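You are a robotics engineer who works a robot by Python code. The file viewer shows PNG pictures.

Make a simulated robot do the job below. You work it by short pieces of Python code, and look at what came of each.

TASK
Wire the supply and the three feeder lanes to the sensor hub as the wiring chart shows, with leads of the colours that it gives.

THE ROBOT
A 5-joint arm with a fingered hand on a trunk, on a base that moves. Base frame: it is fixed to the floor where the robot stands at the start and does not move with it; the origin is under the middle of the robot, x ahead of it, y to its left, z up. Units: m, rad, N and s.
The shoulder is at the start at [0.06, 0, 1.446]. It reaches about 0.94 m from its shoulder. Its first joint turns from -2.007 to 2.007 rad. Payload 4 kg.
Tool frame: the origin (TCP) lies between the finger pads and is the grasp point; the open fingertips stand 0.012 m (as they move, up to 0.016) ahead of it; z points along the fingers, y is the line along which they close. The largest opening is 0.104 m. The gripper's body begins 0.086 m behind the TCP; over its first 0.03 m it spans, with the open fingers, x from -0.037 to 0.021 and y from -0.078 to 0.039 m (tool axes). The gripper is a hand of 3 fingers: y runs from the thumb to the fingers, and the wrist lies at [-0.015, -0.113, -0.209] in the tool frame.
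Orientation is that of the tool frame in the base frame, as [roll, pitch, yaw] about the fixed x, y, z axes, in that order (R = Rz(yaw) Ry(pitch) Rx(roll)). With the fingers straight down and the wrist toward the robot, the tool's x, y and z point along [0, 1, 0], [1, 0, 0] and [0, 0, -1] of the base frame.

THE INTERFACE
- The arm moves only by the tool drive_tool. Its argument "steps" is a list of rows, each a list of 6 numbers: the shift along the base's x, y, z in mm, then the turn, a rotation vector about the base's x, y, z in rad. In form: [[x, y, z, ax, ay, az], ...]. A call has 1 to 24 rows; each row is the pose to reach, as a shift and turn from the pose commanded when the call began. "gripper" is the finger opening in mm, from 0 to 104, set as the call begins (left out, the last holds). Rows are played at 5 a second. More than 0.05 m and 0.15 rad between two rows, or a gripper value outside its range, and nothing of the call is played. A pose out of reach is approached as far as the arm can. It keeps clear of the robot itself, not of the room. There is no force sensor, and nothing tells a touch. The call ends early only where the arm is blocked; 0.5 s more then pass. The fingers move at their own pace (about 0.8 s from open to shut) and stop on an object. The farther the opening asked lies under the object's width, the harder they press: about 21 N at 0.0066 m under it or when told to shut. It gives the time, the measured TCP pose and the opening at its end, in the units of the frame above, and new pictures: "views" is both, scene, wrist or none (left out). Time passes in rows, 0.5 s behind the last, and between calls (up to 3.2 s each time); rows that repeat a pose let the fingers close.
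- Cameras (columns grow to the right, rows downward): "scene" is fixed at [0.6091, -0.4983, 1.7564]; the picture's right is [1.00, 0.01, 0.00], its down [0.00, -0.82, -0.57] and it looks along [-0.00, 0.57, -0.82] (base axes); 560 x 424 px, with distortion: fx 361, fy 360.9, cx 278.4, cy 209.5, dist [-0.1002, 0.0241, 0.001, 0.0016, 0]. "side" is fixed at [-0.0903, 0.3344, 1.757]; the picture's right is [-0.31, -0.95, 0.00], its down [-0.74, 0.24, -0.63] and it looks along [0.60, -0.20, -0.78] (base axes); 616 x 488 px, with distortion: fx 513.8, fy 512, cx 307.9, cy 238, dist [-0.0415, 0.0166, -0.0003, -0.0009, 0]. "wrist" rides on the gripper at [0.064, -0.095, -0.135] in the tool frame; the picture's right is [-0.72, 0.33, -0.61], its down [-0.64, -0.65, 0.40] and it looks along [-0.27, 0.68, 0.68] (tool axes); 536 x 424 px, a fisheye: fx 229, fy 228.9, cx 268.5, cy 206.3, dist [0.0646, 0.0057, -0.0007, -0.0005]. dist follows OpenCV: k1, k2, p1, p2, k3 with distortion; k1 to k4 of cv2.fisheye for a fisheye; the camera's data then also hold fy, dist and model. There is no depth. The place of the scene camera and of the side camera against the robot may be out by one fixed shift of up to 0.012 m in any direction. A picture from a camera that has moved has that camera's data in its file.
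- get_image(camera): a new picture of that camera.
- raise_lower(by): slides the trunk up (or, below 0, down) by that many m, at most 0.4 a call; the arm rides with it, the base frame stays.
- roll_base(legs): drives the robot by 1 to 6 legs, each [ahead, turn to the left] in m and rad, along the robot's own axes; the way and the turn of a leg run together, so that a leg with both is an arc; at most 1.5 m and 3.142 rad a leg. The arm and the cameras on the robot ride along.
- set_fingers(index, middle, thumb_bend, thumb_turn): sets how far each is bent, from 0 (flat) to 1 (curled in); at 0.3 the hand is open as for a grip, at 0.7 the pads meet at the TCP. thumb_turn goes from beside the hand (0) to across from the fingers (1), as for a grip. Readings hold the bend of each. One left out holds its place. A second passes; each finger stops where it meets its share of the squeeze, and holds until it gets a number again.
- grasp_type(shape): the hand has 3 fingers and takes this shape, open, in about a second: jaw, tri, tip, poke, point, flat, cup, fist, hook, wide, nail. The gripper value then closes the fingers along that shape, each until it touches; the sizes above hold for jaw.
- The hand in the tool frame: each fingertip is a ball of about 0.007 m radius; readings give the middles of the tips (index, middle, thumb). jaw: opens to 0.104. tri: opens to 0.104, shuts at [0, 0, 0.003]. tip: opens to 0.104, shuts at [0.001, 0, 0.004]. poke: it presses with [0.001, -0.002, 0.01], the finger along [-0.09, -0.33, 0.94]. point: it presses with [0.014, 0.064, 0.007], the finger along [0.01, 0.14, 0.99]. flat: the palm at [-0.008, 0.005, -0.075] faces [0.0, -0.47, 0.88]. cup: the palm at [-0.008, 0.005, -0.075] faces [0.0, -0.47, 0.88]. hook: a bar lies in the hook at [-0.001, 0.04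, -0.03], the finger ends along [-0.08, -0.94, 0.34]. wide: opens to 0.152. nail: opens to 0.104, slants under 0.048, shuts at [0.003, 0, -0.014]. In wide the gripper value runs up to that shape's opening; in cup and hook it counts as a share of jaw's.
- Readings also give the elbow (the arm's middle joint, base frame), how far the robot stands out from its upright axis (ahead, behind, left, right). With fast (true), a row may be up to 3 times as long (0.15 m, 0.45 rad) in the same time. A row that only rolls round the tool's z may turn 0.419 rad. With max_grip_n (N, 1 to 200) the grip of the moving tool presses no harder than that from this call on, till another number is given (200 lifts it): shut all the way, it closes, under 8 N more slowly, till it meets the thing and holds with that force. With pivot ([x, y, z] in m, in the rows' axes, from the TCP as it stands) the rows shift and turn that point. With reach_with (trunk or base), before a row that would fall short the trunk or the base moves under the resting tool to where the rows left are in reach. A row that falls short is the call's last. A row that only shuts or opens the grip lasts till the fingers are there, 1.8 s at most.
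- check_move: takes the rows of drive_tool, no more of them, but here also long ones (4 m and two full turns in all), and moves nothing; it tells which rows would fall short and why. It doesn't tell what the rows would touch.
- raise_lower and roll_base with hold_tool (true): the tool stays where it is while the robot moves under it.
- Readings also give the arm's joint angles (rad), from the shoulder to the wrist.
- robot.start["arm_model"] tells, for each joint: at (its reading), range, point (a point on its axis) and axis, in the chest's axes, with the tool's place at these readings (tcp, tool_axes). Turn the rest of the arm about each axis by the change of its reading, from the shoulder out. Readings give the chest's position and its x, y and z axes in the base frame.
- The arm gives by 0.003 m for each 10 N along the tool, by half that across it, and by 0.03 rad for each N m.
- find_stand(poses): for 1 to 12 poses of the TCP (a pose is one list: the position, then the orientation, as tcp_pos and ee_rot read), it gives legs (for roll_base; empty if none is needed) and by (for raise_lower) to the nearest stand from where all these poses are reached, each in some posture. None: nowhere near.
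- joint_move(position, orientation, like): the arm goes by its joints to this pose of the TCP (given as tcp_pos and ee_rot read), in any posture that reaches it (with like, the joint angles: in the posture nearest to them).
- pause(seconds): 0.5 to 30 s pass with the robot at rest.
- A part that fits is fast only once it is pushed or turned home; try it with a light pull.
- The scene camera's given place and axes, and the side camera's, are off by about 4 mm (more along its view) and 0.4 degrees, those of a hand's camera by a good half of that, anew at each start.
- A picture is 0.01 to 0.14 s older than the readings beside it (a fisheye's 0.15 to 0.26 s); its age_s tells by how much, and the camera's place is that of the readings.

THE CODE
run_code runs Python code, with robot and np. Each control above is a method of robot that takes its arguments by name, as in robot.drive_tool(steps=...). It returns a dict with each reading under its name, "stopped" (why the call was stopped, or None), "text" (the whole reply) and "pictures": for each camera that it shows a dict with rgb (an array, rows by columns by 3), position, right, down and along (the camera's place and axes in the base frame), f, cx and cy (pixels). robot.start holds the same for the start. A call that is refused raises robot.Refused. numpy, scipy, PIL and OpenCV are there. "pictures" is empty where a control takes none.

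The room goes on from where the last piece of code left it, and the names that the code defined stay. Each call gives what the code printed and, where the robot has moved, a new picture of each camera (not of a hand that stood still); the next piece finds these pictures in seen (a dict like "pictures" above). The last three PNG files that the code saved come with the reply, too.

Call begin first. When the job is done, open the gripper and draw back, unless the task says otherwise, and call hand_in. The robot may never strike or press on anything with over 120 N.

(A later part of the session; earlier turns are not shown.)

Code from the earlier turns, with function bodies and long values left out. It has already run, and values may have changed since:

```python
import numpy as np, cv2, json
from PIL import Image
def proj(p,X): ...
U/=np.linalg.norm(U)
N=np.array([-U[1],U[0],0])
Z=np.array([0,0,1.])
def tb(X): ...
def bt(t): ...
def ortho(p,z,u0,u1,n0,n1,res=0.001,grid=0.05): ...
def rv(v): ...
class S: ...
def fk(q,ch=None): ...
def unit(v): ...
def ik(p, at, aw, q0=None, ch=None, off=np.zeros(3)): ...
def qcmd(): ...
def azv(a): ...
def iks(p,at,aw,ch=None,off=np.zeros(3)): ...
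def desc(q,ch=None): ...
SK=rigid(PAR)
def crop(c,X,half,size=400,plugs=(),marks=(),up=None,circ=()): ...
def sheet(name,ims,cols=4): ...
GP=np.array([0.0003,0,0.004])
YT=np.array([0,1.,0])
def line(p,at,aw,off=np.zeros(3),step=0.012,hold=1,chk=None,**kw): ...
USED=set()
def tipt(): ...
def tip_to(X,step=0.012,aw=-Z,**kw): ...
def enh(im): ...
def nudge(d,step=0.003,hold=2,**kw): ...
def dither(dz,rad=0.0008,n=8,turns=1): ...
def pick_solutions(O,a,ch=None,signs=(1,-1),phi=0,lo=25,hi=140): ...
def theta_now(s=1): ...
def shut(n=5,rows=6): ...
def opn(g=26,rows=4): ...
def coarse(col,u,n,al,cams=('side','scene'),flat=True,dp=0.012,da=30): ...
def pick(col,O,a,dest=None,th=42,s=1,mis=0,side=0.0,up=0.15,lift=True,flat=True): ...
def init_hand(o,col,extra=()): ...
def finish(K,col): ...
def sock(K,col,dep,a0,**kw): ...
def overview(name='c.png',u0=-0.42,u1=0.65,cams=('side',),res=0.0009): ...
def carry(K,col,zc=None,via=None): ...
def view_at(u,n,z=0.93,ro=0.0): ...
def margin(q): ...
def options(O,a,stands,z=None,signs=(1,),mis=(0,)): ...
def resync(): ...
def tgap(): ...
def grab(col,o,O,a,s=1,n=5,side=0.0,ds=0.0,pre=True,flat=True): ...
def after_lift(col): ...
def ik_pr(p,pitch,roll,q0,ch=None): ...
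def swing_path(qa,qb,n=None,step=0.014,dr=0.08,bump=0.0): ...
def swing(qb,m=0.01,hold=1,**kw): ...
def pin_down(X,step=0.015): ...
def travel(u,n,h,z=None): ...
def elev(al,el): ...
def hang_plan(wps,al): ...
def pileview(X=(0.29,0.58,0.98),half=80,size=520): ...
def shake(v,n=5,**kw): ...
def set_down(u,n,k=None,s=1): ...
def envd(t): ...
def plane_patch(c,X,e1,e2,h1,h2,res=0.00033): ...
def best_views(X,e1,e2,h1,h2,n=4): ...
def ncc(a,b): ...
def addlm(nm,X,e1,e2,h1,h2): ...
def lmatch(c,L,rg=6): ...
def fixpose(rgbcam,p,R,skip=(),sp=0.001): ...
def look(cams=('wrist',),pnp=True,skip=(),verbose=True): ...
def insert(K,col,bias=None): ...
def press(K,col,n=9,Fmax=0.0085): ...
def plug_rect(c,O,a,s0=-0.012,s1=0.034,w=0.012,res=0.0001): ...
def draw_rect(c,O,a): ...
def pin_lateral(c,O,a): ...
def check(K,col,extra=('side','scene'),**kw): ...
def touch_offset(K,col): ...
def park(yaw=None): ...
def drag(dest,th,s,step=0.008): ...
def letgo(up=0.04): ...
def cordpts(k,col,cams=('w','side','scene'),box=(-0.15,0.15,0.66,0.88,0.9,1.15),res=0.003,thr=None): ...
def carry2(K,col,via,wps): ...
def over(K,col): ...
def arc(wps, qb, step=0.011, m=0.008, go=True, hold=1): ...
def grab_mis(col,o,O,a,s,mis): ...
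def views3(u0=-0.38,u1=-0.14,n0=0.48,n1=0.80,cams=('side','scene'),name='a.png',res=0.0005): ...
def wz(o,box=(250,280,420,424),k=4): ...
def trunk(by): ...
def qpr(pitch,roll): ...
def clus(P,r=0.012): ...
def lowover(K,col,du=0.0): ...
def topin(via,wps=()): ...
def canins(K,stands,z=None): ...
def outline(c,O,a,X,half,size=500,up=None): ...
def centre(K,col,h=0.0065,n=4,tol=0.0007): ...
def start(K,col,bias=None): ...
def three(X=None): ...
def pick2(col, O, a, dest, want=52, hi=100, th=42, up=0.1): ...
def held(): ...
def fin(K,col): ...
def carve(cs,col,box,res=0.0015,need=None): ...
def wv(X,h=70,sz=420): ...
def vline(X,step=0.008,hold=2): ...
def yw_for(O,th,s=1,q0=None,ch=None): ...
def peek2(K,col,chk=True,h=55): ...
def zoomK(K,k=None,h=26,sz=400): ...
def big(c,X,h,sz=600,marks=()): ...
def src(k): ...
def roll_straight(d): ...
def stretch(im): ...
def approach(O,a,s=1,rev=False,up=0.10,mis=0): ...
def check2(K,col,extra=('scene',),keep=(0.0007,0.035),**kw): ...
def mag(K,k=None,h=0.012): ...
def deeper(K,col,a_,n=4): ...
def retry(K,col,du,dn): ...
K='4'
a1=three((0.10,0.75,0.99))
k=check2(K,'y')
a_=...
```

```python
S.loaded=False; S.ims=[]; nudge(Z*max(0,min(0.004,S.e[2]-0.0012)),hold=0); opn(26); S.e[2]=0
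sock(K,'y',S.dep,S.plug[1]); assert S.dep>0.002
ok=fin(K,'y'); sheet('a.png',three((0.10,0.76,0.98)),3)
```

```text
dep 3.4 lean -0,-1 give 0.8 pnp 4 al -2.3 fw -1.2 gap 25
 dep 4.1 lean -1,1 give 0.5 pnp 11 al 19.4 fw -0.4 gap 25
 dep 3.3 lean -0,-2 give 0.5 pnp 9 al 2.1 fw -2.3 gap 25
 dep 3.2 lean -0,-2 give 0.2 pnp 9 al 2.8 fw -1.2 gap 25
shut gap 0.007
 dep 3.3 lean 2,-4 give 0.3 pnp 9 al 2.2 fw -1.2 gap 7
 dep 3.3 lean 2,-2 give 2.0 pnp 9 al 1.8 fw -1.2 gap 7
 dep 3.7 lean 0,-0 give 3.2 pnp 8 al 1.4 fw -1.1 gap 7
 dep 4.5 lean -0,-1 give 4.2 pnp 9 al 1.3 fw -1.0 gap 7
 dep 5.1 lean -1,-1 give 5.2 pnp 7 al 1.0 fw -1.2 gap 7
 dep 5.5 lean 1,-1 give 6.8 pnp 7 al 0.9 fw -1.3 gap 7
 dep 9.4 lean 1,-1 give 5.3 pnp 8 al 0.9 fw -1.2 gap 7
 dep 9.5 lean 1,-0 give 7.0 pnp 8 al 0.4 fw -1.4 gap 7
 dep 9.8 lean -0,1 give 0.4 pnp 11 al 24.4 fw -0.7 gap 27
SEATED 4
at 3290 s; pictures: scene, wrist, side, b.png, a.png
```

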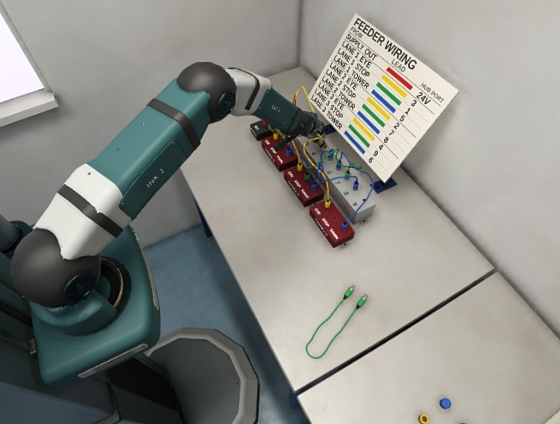

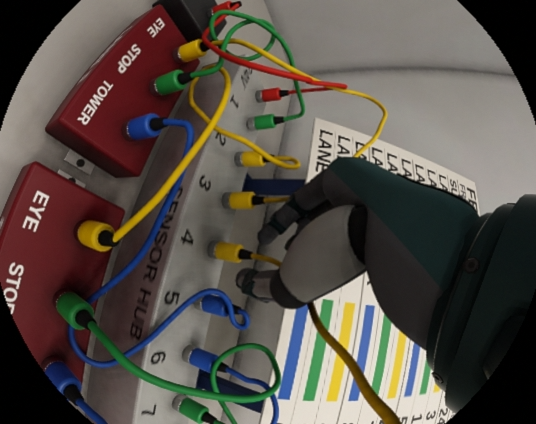

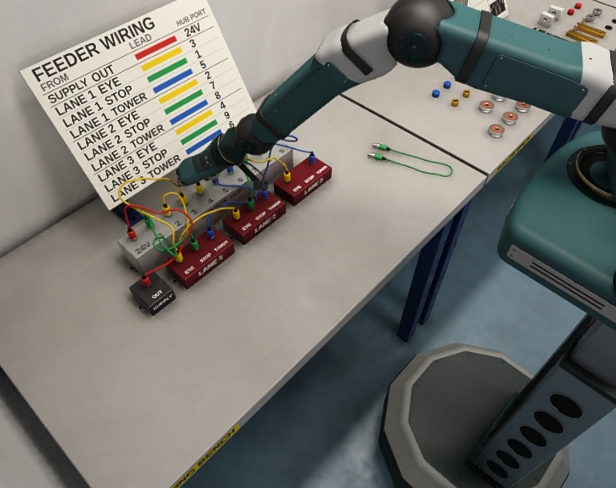

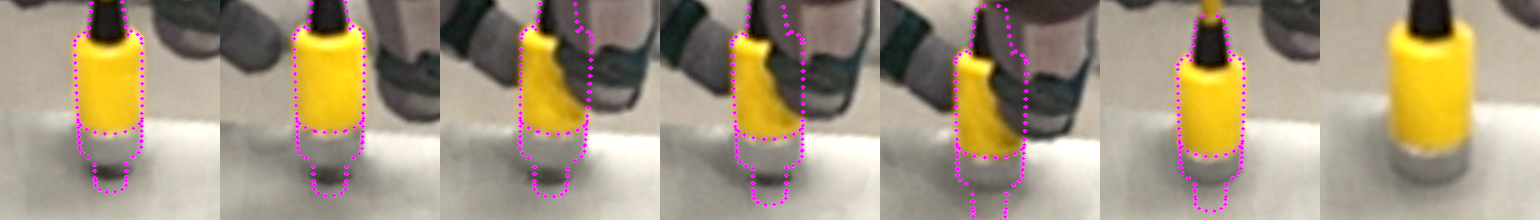

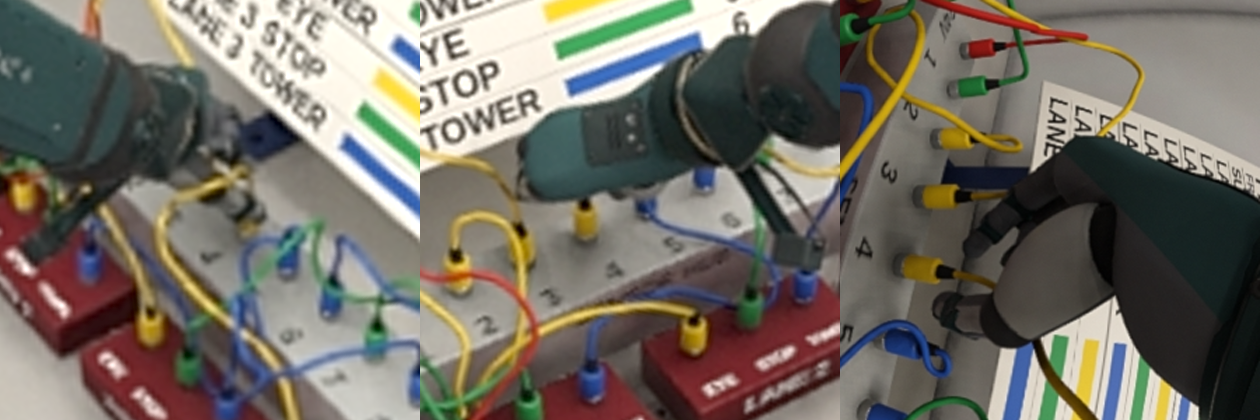

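```python
USED.add('4'); kA=S.k
nudge(Z*0.003-S.Rc[:,2]*0.015-unit(S.Rc[:,2]*[1,1,0])*0.015,step=0.007,hold=0); nudge(-N*0.04-U*0.01+Z*0.005,step=0.008,hold=2)
kB=look(('wrist','side','scene')); a1=three((0.10,0.74,0.99))
nudge(-N*0.07-U*0.0+Z*0.01,step=0.01,hold=1); S.K=None; sheet('a.png',a1+three((0.12,0.72,0.99)),3)
sheet('b.png',[stretch(crop(k['w'],SK[k_]+Z*0.014,0.026*229/np.linalg.norm(k['w']['position']-SK[k_])*1.0*0.8,300,up=Z,circ=[(SK[k_],0.0073)])) for k in (kA,kB) for k_ in ('24V','1','2','3','4')],5)
```

```text
pnp 16 bad [] true-cmd [-0.3  1.4  1.6]
at 3297 s; pictures: scene, wrist, side, a.png, b.png
```

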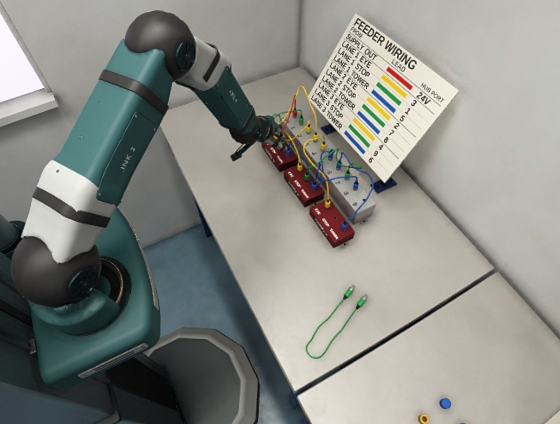

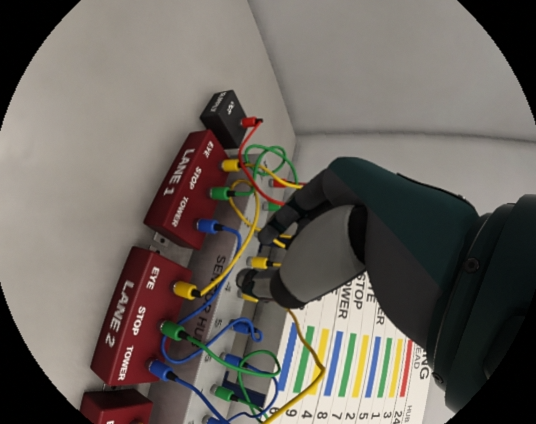

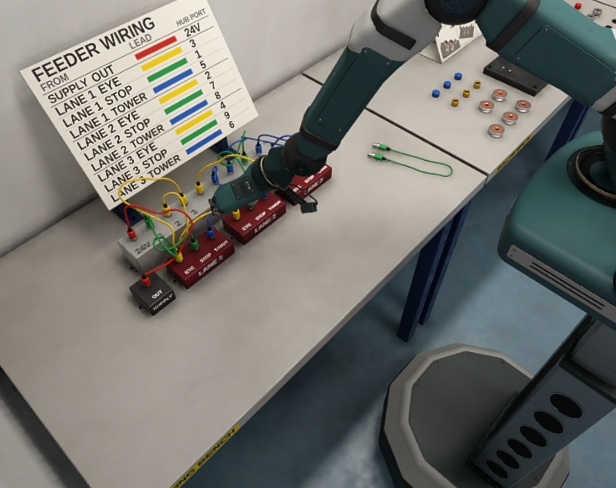

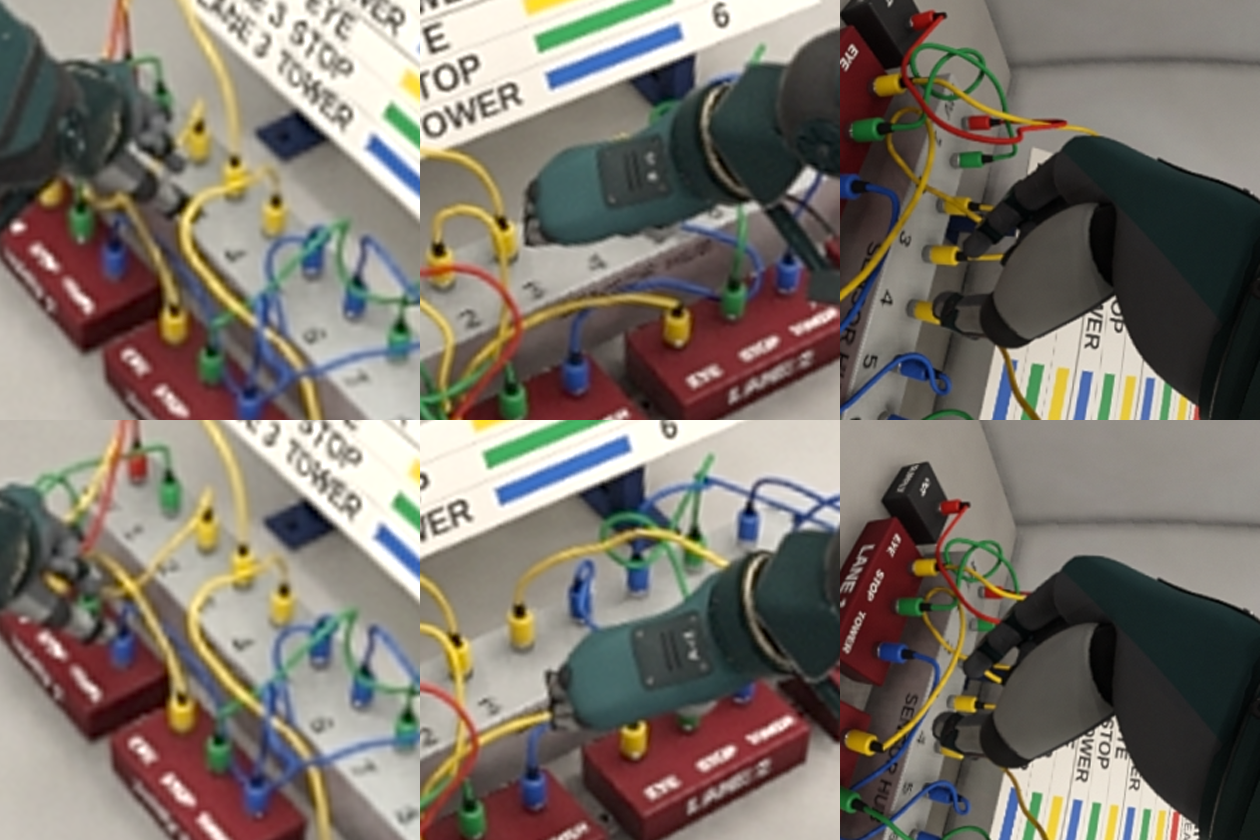

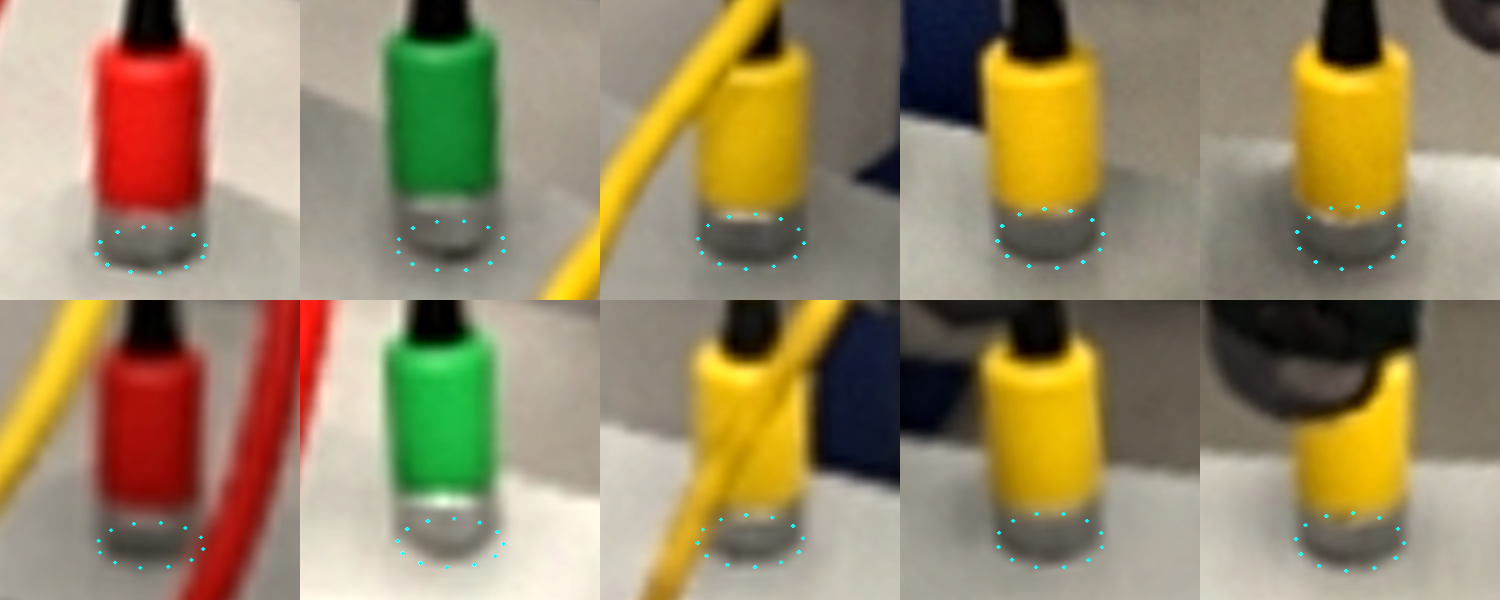

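```python
nudge(-N*0.06+Z*0.07,step=0.02,hold=0); swing(np.array([-0.35,0.6,2.35,-0.7,-0.9]),step=0.025,dr=0.08,m=0.03,hold=0); swing(np.array([0.2,0.7,2.3,-0.7,0.3]),step=0.025,dr=0.08,m=0.03,hold=2)
k=look(('wrist','side','scene')); S.w=k['w'];S.side=k['side'];S.scene=k['scene']
OG1,aG1=coarse('g',0.512,0.62,108,cams=('side','scene','w')); OG2,aG2=coarse('g',0.548,0.635,108,cams=('side','scene','w'))
for col in 'by': print(col,[c for c in clus(cordpts(k,col,box=(0.22,0.40,0.64,0.86,0.935,1.12),res=0.002),0.016) if c[1]>25])
for m in (15,20,25,30):
    for s,th,q,yw in pick_solutions(OG2,rv(Z*np.radians(m))@aG2,signs=(1,),hi=142): print(m,s,round(th),desc(q),round(margin(q),2))
```

```text
pnp 7 bad [] true-cmd [-0.7  2.   0.4]
coarse [0.5131 0.617  0.8683] az 111 a_z 0.00 score 29.5 {'rms': 0.25, 'n': [64, 81, 71], 'sd': array([0.12, 0.1 , 0.18])}
coarse [0.5504 0.6311 0.8681] az 111 a_z 0.00 score 27.3 {'rms': 0.23, 'n': [61, 82, 53], 'sd': array([0.14, 0.11, 0.18])}
b [([0.228, 0.699, 1.036], 271), ([0.232, 0.691, 1.064], 66), ([0.229, 0.79, 1.004], 238), ([0.237, 0.803, 0.99], 240), ([0.227, 0.831, 0.956], 67), ([0.225, 0.746, 1.011], 37), ([0.24, 0.685, 1.052], 134), ([0.246, 0.819, 0.974], 142), ([0.246, 0.846, 0.951], 418), ([0.251, 0.672, 1.041], 239), ([0.253, 0.67, 1.064], 145), ([0.249, 0.736, 1.034], 79), ([0.258, 0.728, 1.008], 78), ([0.25, 0.799, 0.99], 54), ([0.256, 0.824, 0.972], 199), ([0.268, 0.703, 1.023], 274), ([0.264, 0.662, 1.049], 30), ([0.266, 0.665, 1.055], 104), ([0.268, 0.777, 0.991], 38), ([0.27, 0.728, 1.017], 224), ([0.271, 0.753, 1.007], 82), ([0.277, 0.848, 0.943], 407), ([0.271, 0.796, 0.946], 951), ([0.276, 0.786, 0.967], 242), ([0.278, 0.683, 1.038], 83), ([0.29, 0.772, 0.969], 157), ([0.292, 0.841, 0.938], 137), ([0.323, 0.788, 0.942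], 139)]
y [([0.228, 0.705, 0.999], 505), ([0.23, 0.717, 0.983], 290), ([0.254, 0.707, 0.97], 534), ([0.252, 0.699, 0.982], 41), ([0.267, 0.702, 0.949], 642)]
15 1 59 q=[ 0.35  1.22  1.92 -0.81  0.78] psi=70 zaz=126 yaz=36 clr=(0.0158, 'table', 5) 0.65
20 1 65 q=[ 0.34  1.19  1.9  -0.72  0.66] psi=70 zaz=131 yaz=41 clr=(0.0169, 'table', 2) 0.66
25 1 70 q=[ 0.34  1.18  1.89 -0.65  0.55] psi=71 zaz=136 yaz=46 clr=(0.0177, 'table', 2) 0.68
30 1 74 q=[ 0.33  1.16  1.87 -0.59  0.44] psi=71 zaz=141 yaz=51 clr=(0.0182, 'table', 2) 0.69
at 3305 s; pictures: scene, wrist, side
```

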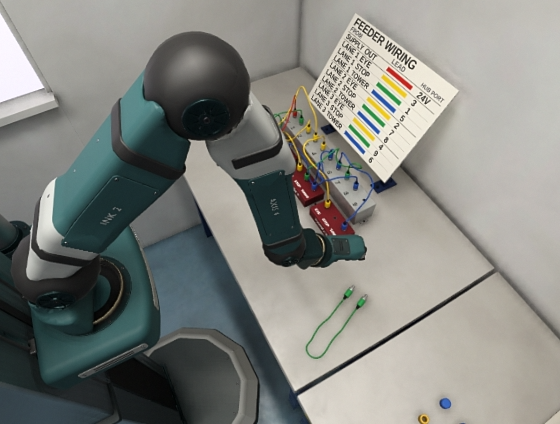

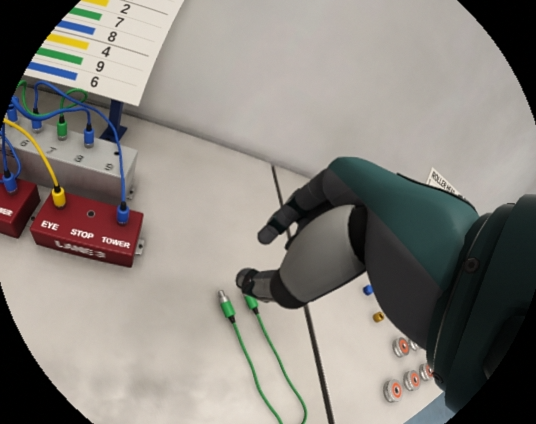

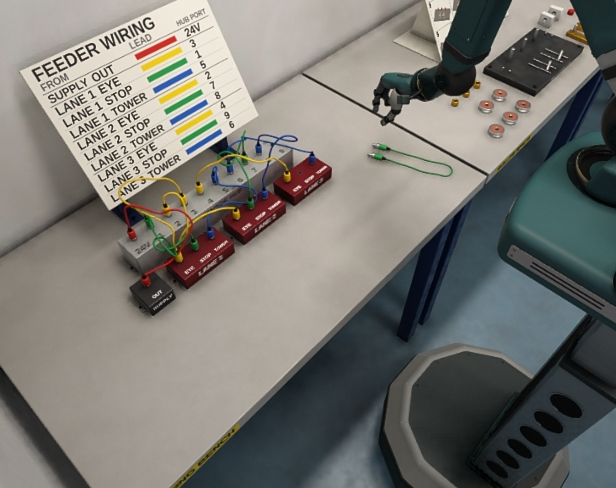

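```python
q=qcmd(); qb,e=ik_pr(bt([0.45,0.75,1.0]),2.3,0.5,q); swing(qb,step=0.02,dr=0.08,hold=3); o1=look(('wrist','side','scene'))
qb,e=ik_pr(bt([0.44,0.74,1.0]),2.05,-0.9,q); swing(qb,step=0.02,dr=0.08,hold=3); o2=look(('wrist','side','scene'))
P=carve([o1['w'],o2['w'],S.w,S.side,S.scene],'b',(0.19,0.39,0.70,0.87,0.925,1.04),0.002,need=4)
print([c for c in clus(P[P[:,0]>0.283],0.01) if c[1]>3])
sheet('a.png',[enh(crop(o1['w'],bt([0.30,0.79,0.95]),85,560,up=Z)),enh(crop(o2['w'],bt([0.30,0.79,0.95]),85,560,up=Z)),enh(crop(S.side,bt([0.28,0.79,0.96]),50,560,up=Z))],3)
```

```text
pnp 4 bad [] true-cmd [-1.5 -0.6 -1.3]
pnp 7 bad [] true-cmd [-1.2  1.5  0.9]
[([0.285, 0.776, 0.963], 41), ([0.292, 0.845, 0.941], 551), ([0.291, 0.854, 0.929], 306), ([0.289, 0.864, 0.934], 212), ([0.298, 0.835, 0.955], 247), ([0.295, 0.768, 0.981], 18), ([0.294, 0.854, 0.947], 32), ([0.302, 0.831, 0.94], 62), ([0.3, 0.837, 0.931], 48), ([0.303, 0.825, 0.968], 77), ([0.304, 0.834, 0.947], 8), ([0.306, 0.826, 0.952], 4), ([0.314, 0.811, 0.929], 47), ([0.321, 0.796, 0.93], 91), ([0.324, 0.788, 0.939], 11), ([0.331, 0.774, 0.929], 35), ([0.336, 0.759, 0.929], 49), ([0.344, 0.742, 0.928], 88), ([0.35, 0.724, 0.93], 100), ([0.357, 0.703, 0.928], 45), ([0.353, 0.714, 0.936], 29)]
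at 3312 s; pictures: scene, wrist, side, a.png
```

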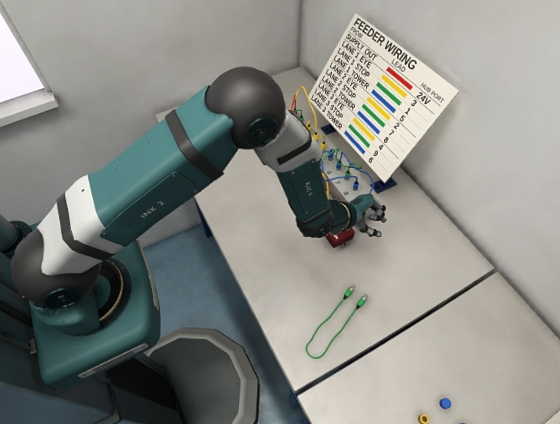

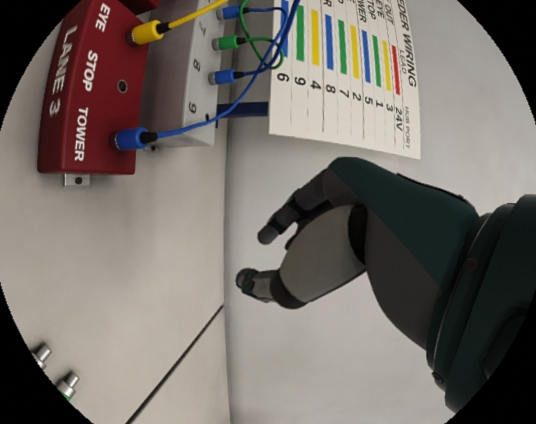

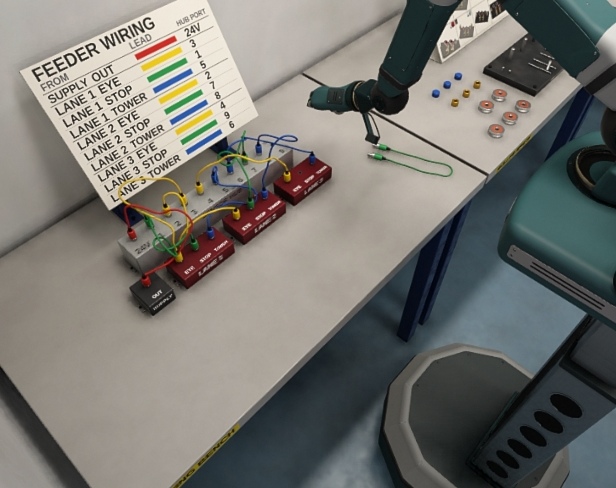

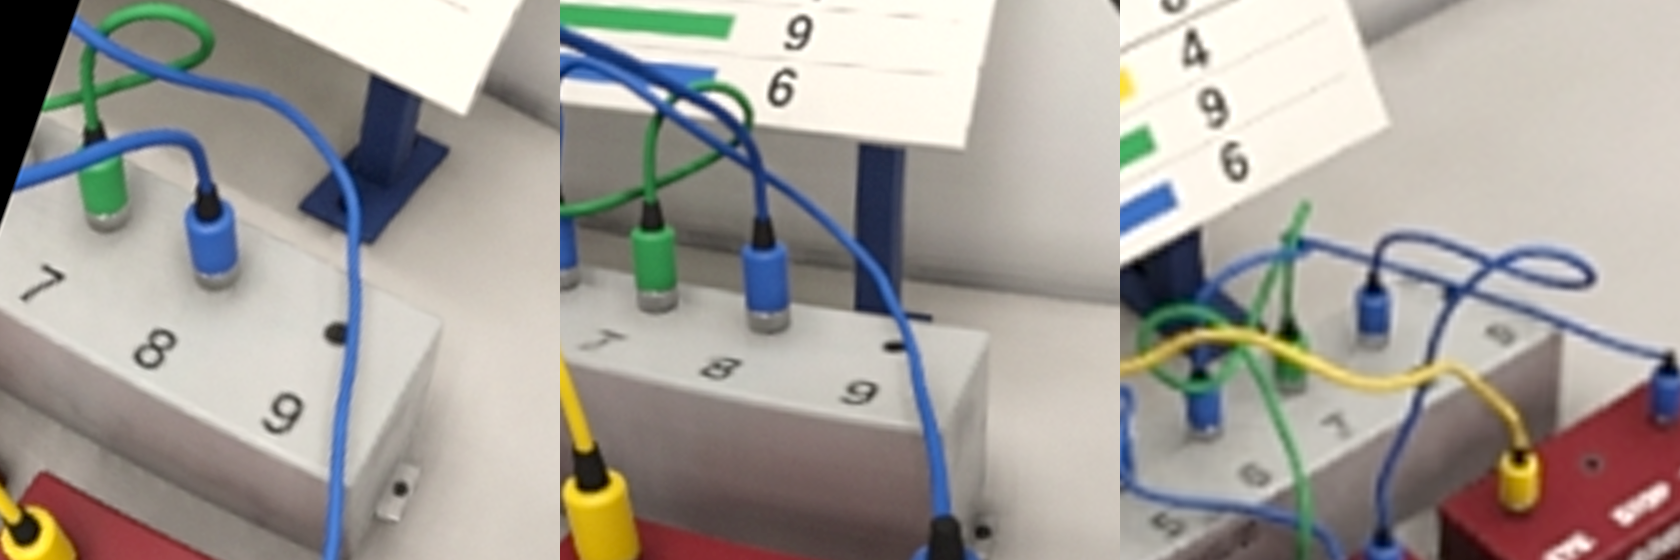

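```python
Image.fromarray(np.hstack([ortho(o['w'],0.9275,0.27,0.39,0.72,0.85,0.00025) for o in (o1,o2)])).save('a.png')
for pt,ro in [(2.5,0.0),(2.45,0.4),(2.35,0.7),(2.2,0.9),(2.45,-0.4)]:
    for X in [(0.324,0.743,0.931),(0.356,0.755,0.931)]:
        q,e=ik_pr(bt(X),pt,ro,qcmd()); p,R=fk(q)[:2]; print(pt,ro,X,desc(q),'cam',np.round(tb(p+R@[0.064,-0.095,-0.135]),3))
```

```text
2.5 0.0 (0.324, 0.743, 0.931) q=[-0.1   1.1   1.56 -0.16  0.  ] psi=96 zaz=-84 yaz=96 clr=(0.0109, 'hub', 2) cam [0.27  0.642 1.066]
2.5 0.0 (0.356, 0.755, 0.931) q=[-0.05  1.12  1.52 -0.14  0.  ] psi=93 zaz=-86 yaz=93 clr=(0.0155, 'plugs', 3) cam [0.297 0.657 1.066]
2.45 0.4 (0.324, 0.743, 0.931) q=[-0.08  1.1   1.62 -0.27  0.4 ] psi=95 zaz=165 yaz=77 clr=(0.0107, 'hub', 2) cam [0.274 0.656 1.077]
2.45 0.4 (0.356, 0.755, 0.931) q=[-0.03  1.12  1.58 -0.24  0.4 ] psi=92 zaz=162 yaz=74 clr=(0.0147, 'plugs', 3) cam [0.302 0.671 1.077]
2.35 0.7 (0.324, 0.743, 0.931) q=[-0.07  1.12  1.69 -0.46  0.7 ] psi=94 zaz=152 yaz=63 clr=(0.0127, 'hub', 2) cam [0.285 0.654 1.079]
2.35 0.7 (0.356, 0.755, 0.931) q=[-0.02  1.13  1.65 -0.43  0.7 ] psi=91 zaz=149 yaz=60 clr=(0.0137, 'plugs', 3) cam [0.312 0.669 1.079]
2.2 0.9 (0.324, 0.743, 0.931) q=[-0.07  1.17  1.74 -0.71  0.9 ] psi=94 zaz=142 yaz=55 clr=(0.0151, 'hub', 2) cam [0.295 0.639 1.071]
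2.2 0.9 (0.356, 0.755, 0.931) q=[-0.02  1.18  1.71 -0.69  0.9 ] psi=91 zaz=139 yaz=52 clr=(0.011, 'plugs', 3) cam [0.322 0.652 1.071]
2.45 -0.4 (0.324, 0.743, 0.931) q=[-0.13  1.1   1.59 -0.24 -0.4 ] psi=97 zaz=27 yaz=115 clr=(0.0106, 'hub', 2) cam [0.279 0.616 1.045]
2.45 -0.4 (0.356, 0.755, 0.931) q=[-0.08  1.11  1.55 -0.21 -0.4 ] psi=94 zaz=24 yaz=112 clr=(0.0119, 'hub', 2) cam [0.304 0.63  1.045]
at 3312 s; pictures: a.png
```

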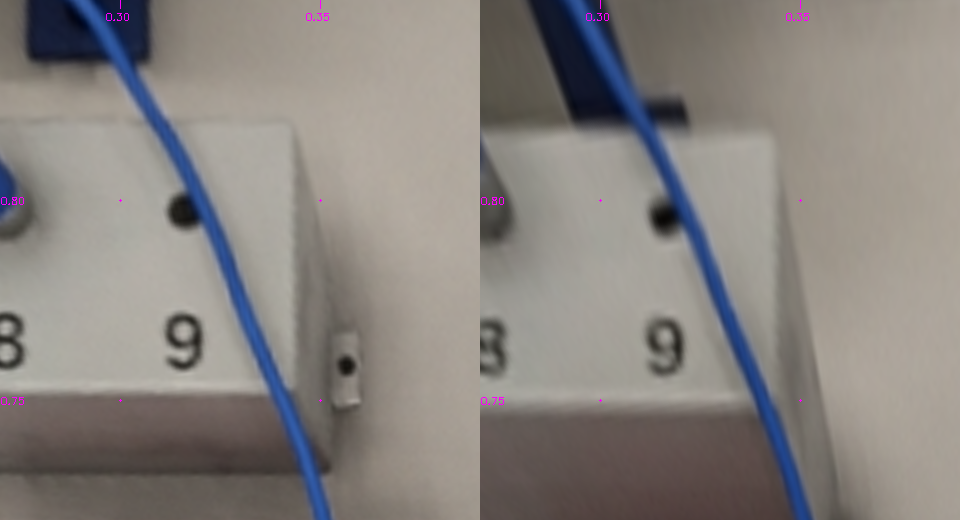

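```python
yw=azv(58); X0=bt([0.312,0.775,0.9265+0.0082]); q0,e=ik_pr(X0,2.25,0.85,qcmd()); q,e=ik(X0,YT,yw,q0,None,GP); print(e,desc(q))
q1,e=ik(X0+azv(20)*0.03,YT,yw,q,None,GP); print(e,desc(q1))
qm,e=ik(X0+Z*0.045+U*0.01,YT,yw,q,None,GP); qv,e=ik_pr(bt([0.42,0.72,1.0]),qm[1:4].sum(),qm[4],qm)
swing(qv,step=0.02,dr=0.08,hold=0); shut(5,4); swing(qm,step=0.012,dr=0.08,hold=1)
line(X0+Z*0.006,YT,yw,GP,0.008,hold=3); k=look(('wrist','side','scene')); e=k['p']-S.pc; print(np.round(tb(e)*1000,1)); print([kk for kk in S.r if 'tip' in kk.lower()])
sheet('a.png',wv((0.32,0.785,0.93),50),3)
```

```text
1.238947325406422e-11 q=[-0.08  1.16  1.6  -0.47  0.84] psi=95 zaz=148 yaz=58 clr=(0.0154, 'hub', 2)
5.051668115662282e-09 q=[-0.04  1.16  1.56 -0.39  0.78] psi=92 zaz=148 yaz=58 clr=(0.0165, 'hub', 3)
shut gap 0.0003
pnp 6 bad [] true-cmd [-1.3  2.1  0.6]
[-1.3  2.1  0.6]
['fingertips']
at 3324 s; pictures: scene, wrist, side, a.png
```

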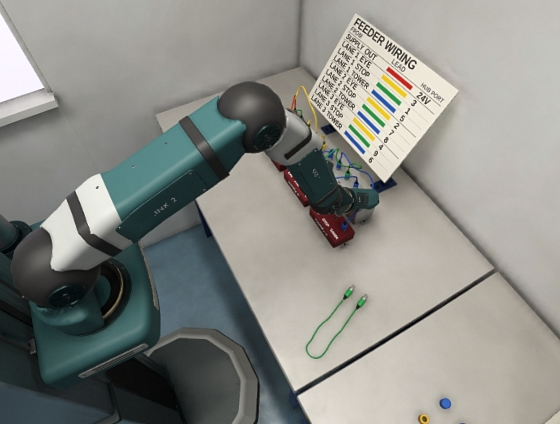

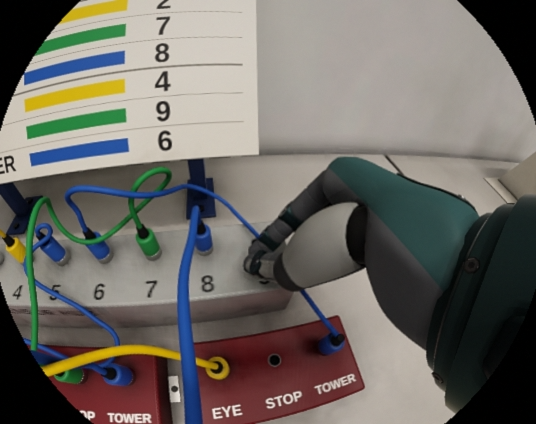

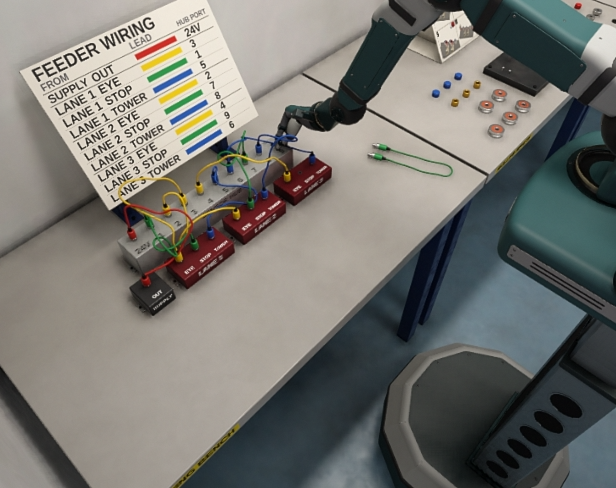

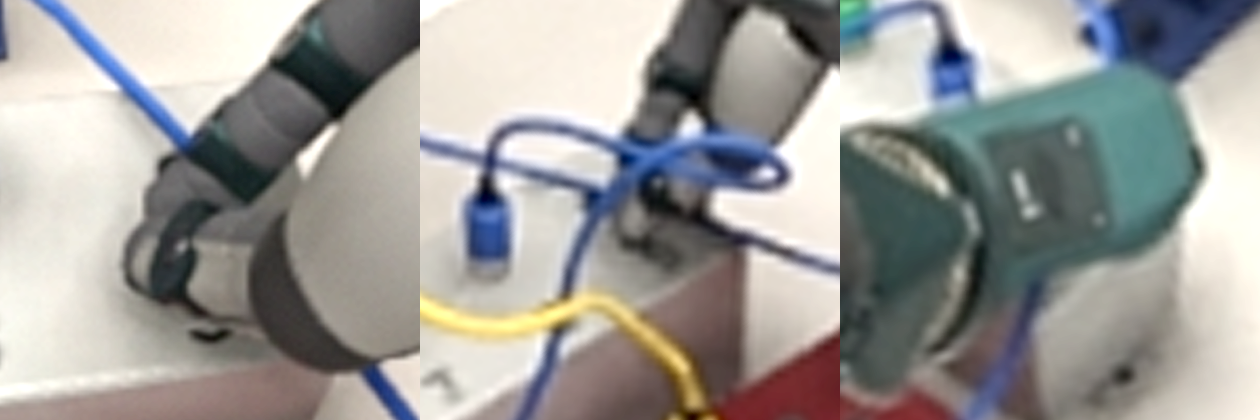

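```python
print(S.r['fingertips'])
T=np.array(S.r['fingertips'] if not isinstance(S.r['fingertips'],dict) else list(S.r['fingertips'].values()))
W=T if np.abs(T).max()>0.3 else k['p']+T@k['R'].T
print(np.round(tb(W),4))
```

```text
[[0.0021, 0.0031, 0.0042], [-0.0097, -0.0034, -0.0573], [0.0002, -0.0075, 0.0031]]
[[0.311  0.7806 0.9421]
 [0.3451 0.7518 0.9866]
 [0.3073 0.7704 0.942 ]]
at 3324 s; pictures: none, as the robot has not moved
```

```python
P0=S.pc+S.Rc@GP-Z*0.0076; line(P0,YT,yw,GP,0.004,hold=2); line(P0+azv(20)*0.033,YT,yw,GP,0.003,hold=2); a1=wv((0.33,0.785,0.93),50)
line(P0+azv(20)*0.029+Z*0.012,YT,yw,GP,0.004,hold=0); line(P0+U*0.06+Z*0.06,YT,yw,GP,0.012,hold=3); k=look(('wrist','side','scene'))
sheet('a.png',a1+wv((0.32,0.785,0.93),50),3); Image.fromarray(ortho(k['w'],0.9285,0.27,0.39,0.72,0.85,0.00025)).save('b.png')
```

```text
pnp 7 bad [] true-cmd [-1.2  0.5 -0.1]
at 3332 s; pictures: scene, wrist, side, a.png, b.png
```

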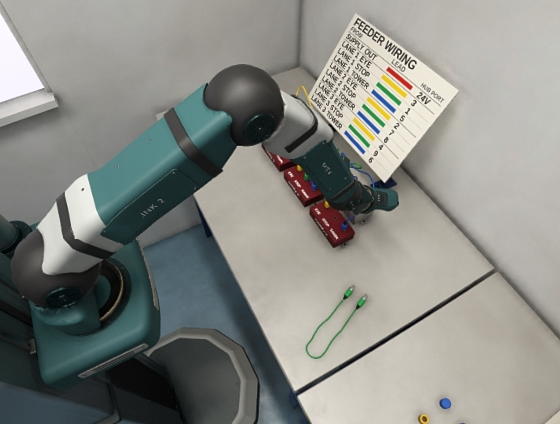

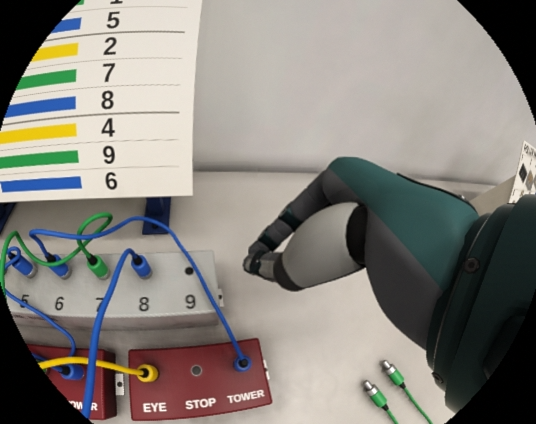

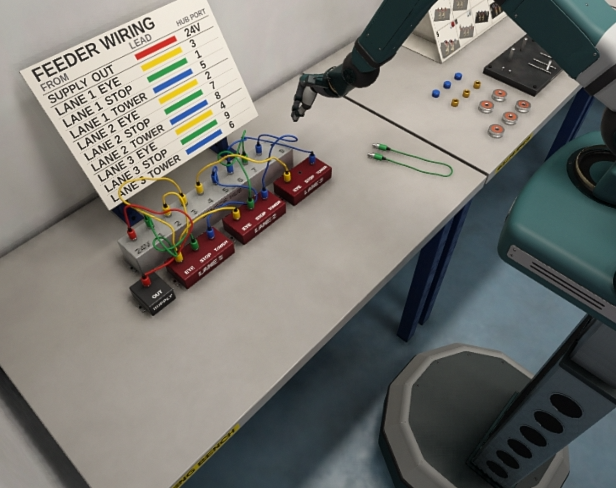

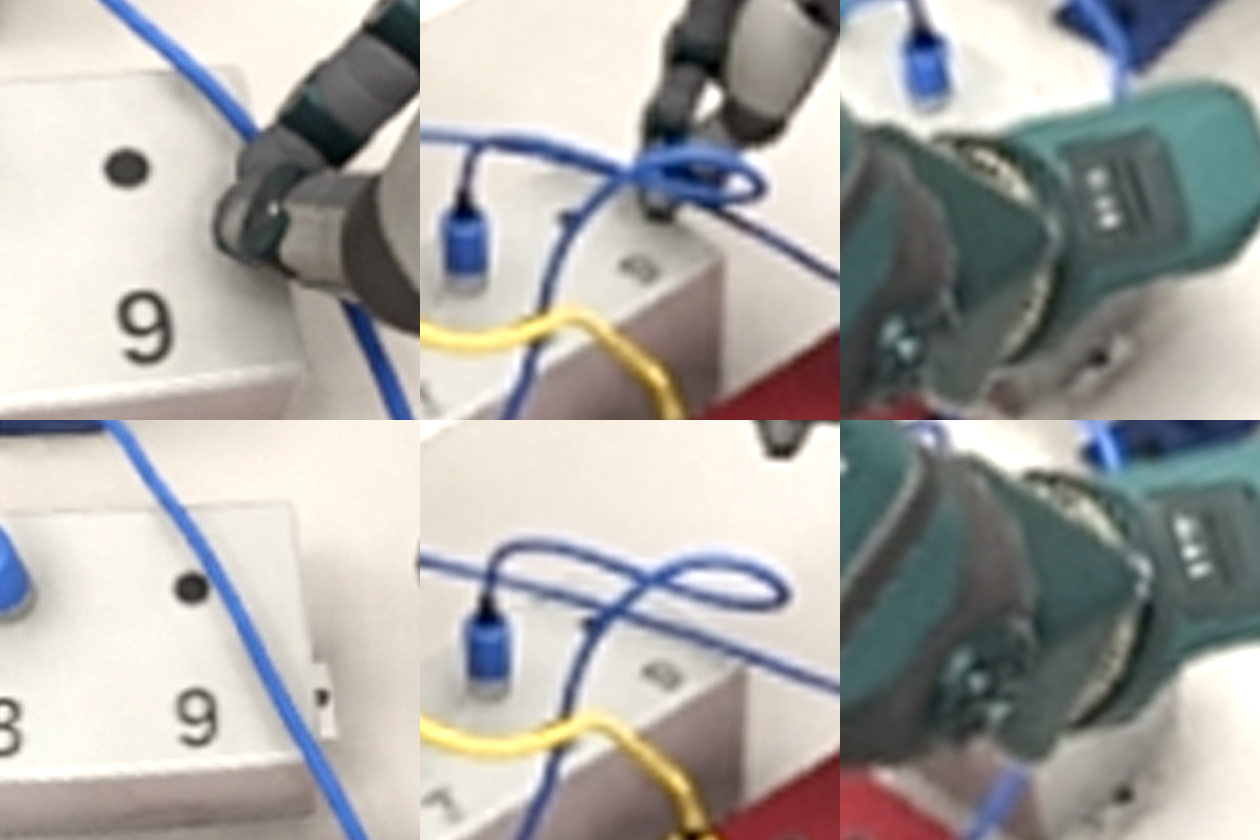

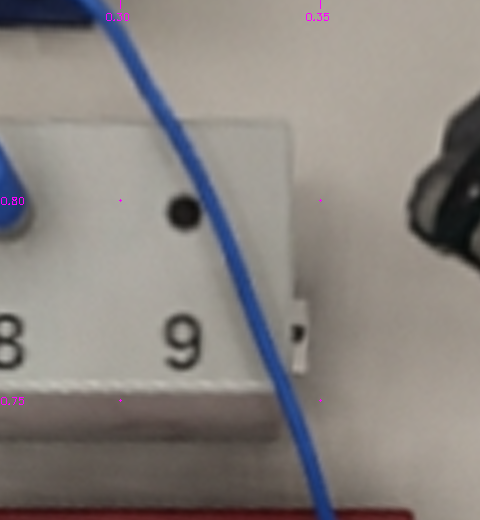

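```python
line(P0+Z*0.035+U*0.01,YT,yw,GP,0.012,hold=0); line(P0+Z*0.008,YT,yw,GP,0.008,hold=0); line(P0,YT,yw,GP,0.004,hold=2)
Pa=P0+azv(20)*0.047; line(Pa,YT,yw,GP,0.004,hold=0); Pb=Pa+azv(30)*0.006-Z*0.008; line(Pb,YT,yw,GP,0.004,hold=0); Pc=Pb+azv(40)*0.025-Z*0.002; line(Pc,YT,yw,GP,0.004,hold=2)
print(tb(Pc)); a1=wv((0.33,0.80,0.94),70); print(desc(qcmd()))
sheet('a.png',a1,3)
```

```text
[0.3805 0.8101 0.9231]
q=[ 0.02  1.22  1.41 -0.27  0.7 ] psi=89 zaz=148 yaz=58 clr=(0.0332, 'hub', 3)
at 3342 s; pictures: scene, wrist, side, a.png
```

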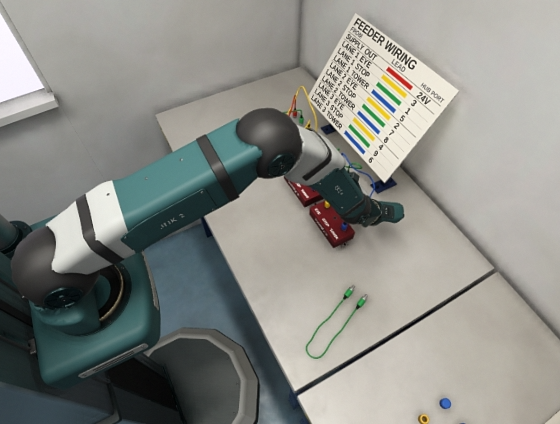

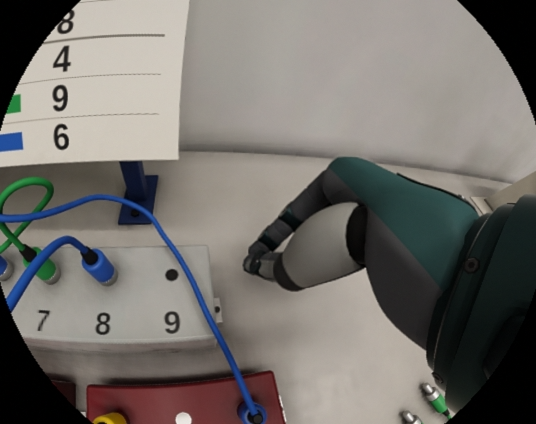

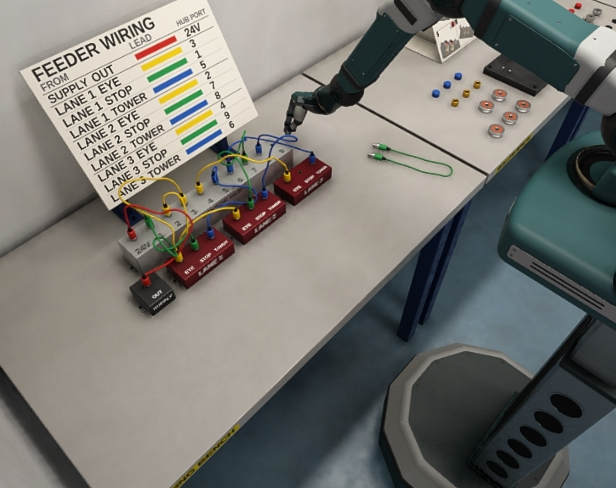

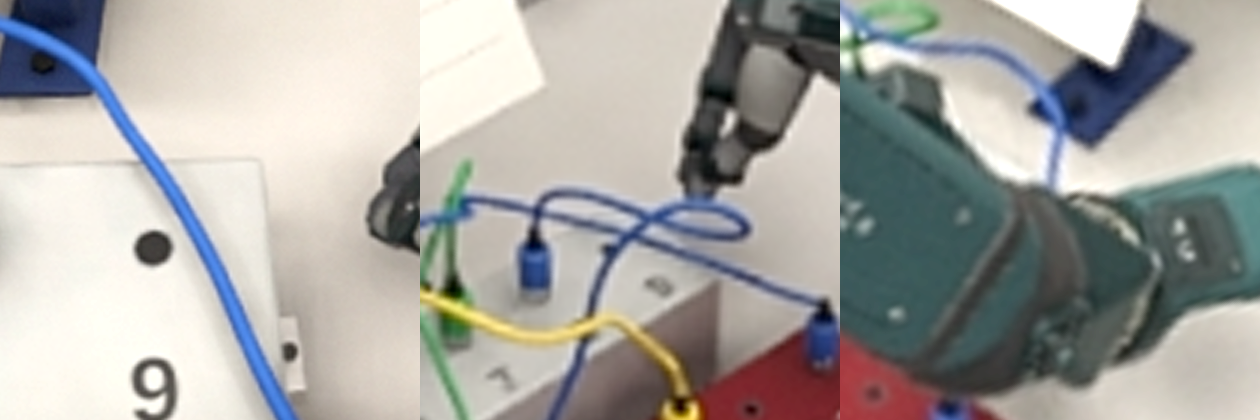

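```python
o1=look(('wrist','side','scene'))
line(Pc+Z*0.05+U*0.02,YT,yw,GP,0.012,hold=0)
qb,e=ik_pr(bt([0.45,0.78,0.975]),2.05,-0.9,qcmd()); swing(qb,step=0.015,dr=0.08,hold=3); o2=look(('wrist','side','scene'))
def cordfit(cs,col,n0,u0=0.31,u1=0.345,z0=0.926,z1=0.955):
    us=np.arange(u0,u1,0.0003); zs=np.arange(z0,z1,0.0003); Ug,Zg=np.meshgrid(us,zs,indexing='ij'); X=bt(np.c_[Ug.ravel(),np.full(Ug.size,n0),Zg.ravel()]); sc=np.ones(Ug.size)
    for c in cs:
        im=c['rgb'].astype(np.float32); b=cv2.GaussianBlur(np.clip(im[...,2]-im[...,0],0,None),(0,0),1.0)
        uv=proj(c,X).astype(np.float32); v=cv2.remap(b,uv[:,0].reshape(Ug.shape),uv[:,1].reshape(Ug.shape),cv2.INTER_LINEAR).ravel(); sc*=v/v.max()
    w=np.clip(sc-0.7*sc.max(),0,None); return (w@Ug.ravel()/w.sum(),w@Zg.ravel()/w.sum(),sc.max())
for n0 in (0.78,0.79,0.80,0.81): print(n0,np.round(cordfit([o1['w'],o2['w'],o2['side']],'b',n0),4))
print(tb(SK['9']))
sheet('a.png',[enh(crop(o1['w'],SK['9'],45,500)),enh(crop(o2['w'],SK['9'],45,500,up=Z)),enh(crop(o2['side'],SK['9'],25,500,up=Z))],3)
```

```text
pnp 2 bad [] true-cmd [-1.4  1.1  0.2]
pnp 3 bad [] true-cmd [-1.8  0.8  0.4]
0.78 [0.3318 0.9457 0.6496]
0.79 [0.3293 0.9369 0.6554]
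0.8 [0.3265 0.9279 0.684 ]
0.81 [0.3212 0.9294 0.4628]
[0.316  0.7977 0.9265]
at 3349 s; pictures: scene, wrist, side, a.png
```

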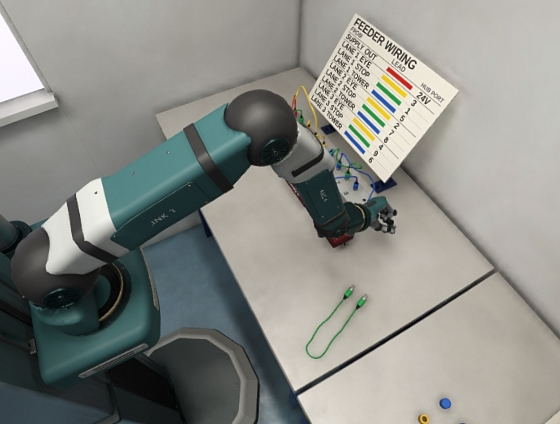

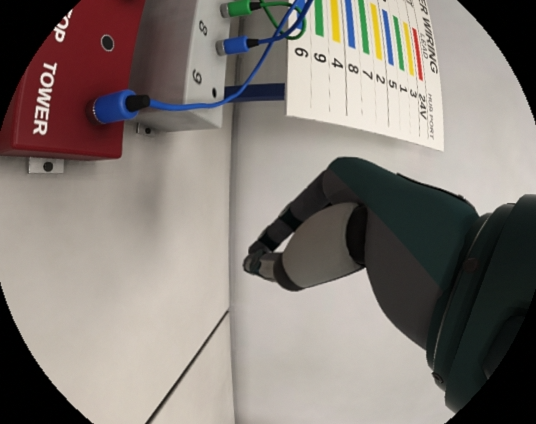

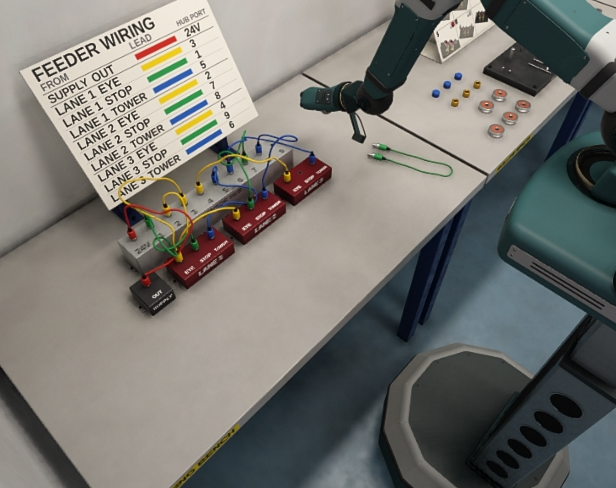

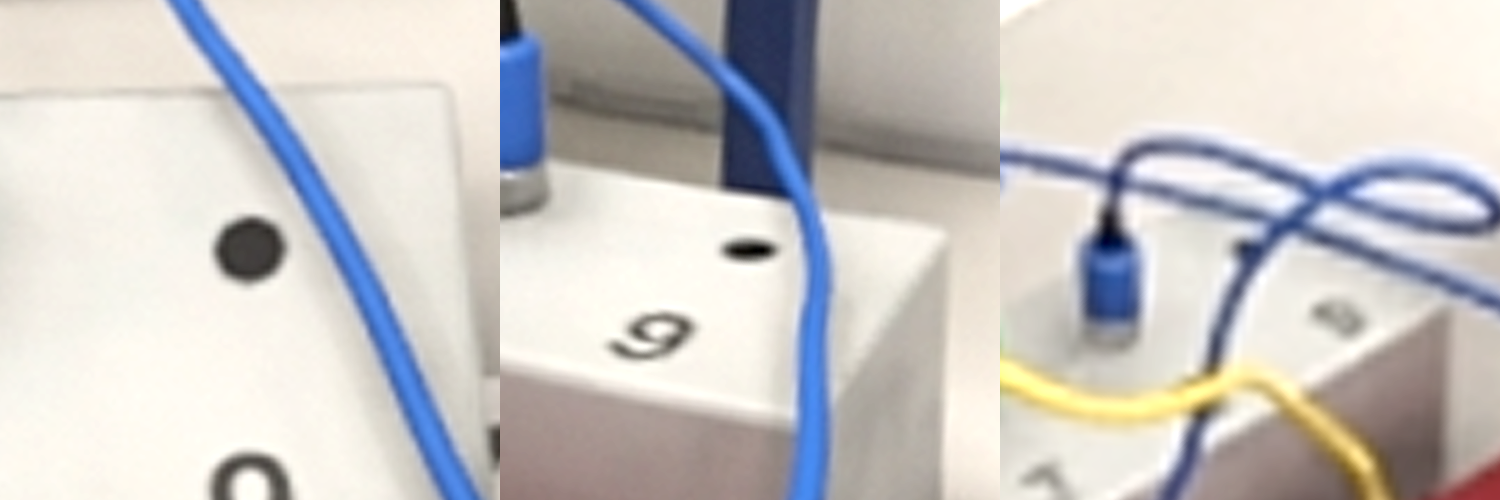

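```python
swing(np.array([0.33,0.75,2.05,-0.6,0.4]),step=0.02,dr=0.08,m=0.03,hold=0); opn(26,3)
ok=pick('g',OG2,aG2,mis=16,lift=False,up=0.07); print(ok,tgap(),theta_now(1))
```

```text
sol 60 q=[ 0.35  1.22  1.92 -0.79  0.76] psi=70 zaz=127 yaz=37 clr=(0.0161, 'table', 2)
plug [0.5504 0.6312 0.8683] az 110.2 a_z 0.000 score 12.4 {'rms': 0.2, 'n': [72], 'sd': array([0.1 , 0.08, 0.1 ])}
shut gap 0.0102
True 0.0106 59.80638177723487
at 3365 s; pictures: scene, wrist, side, a.png
```

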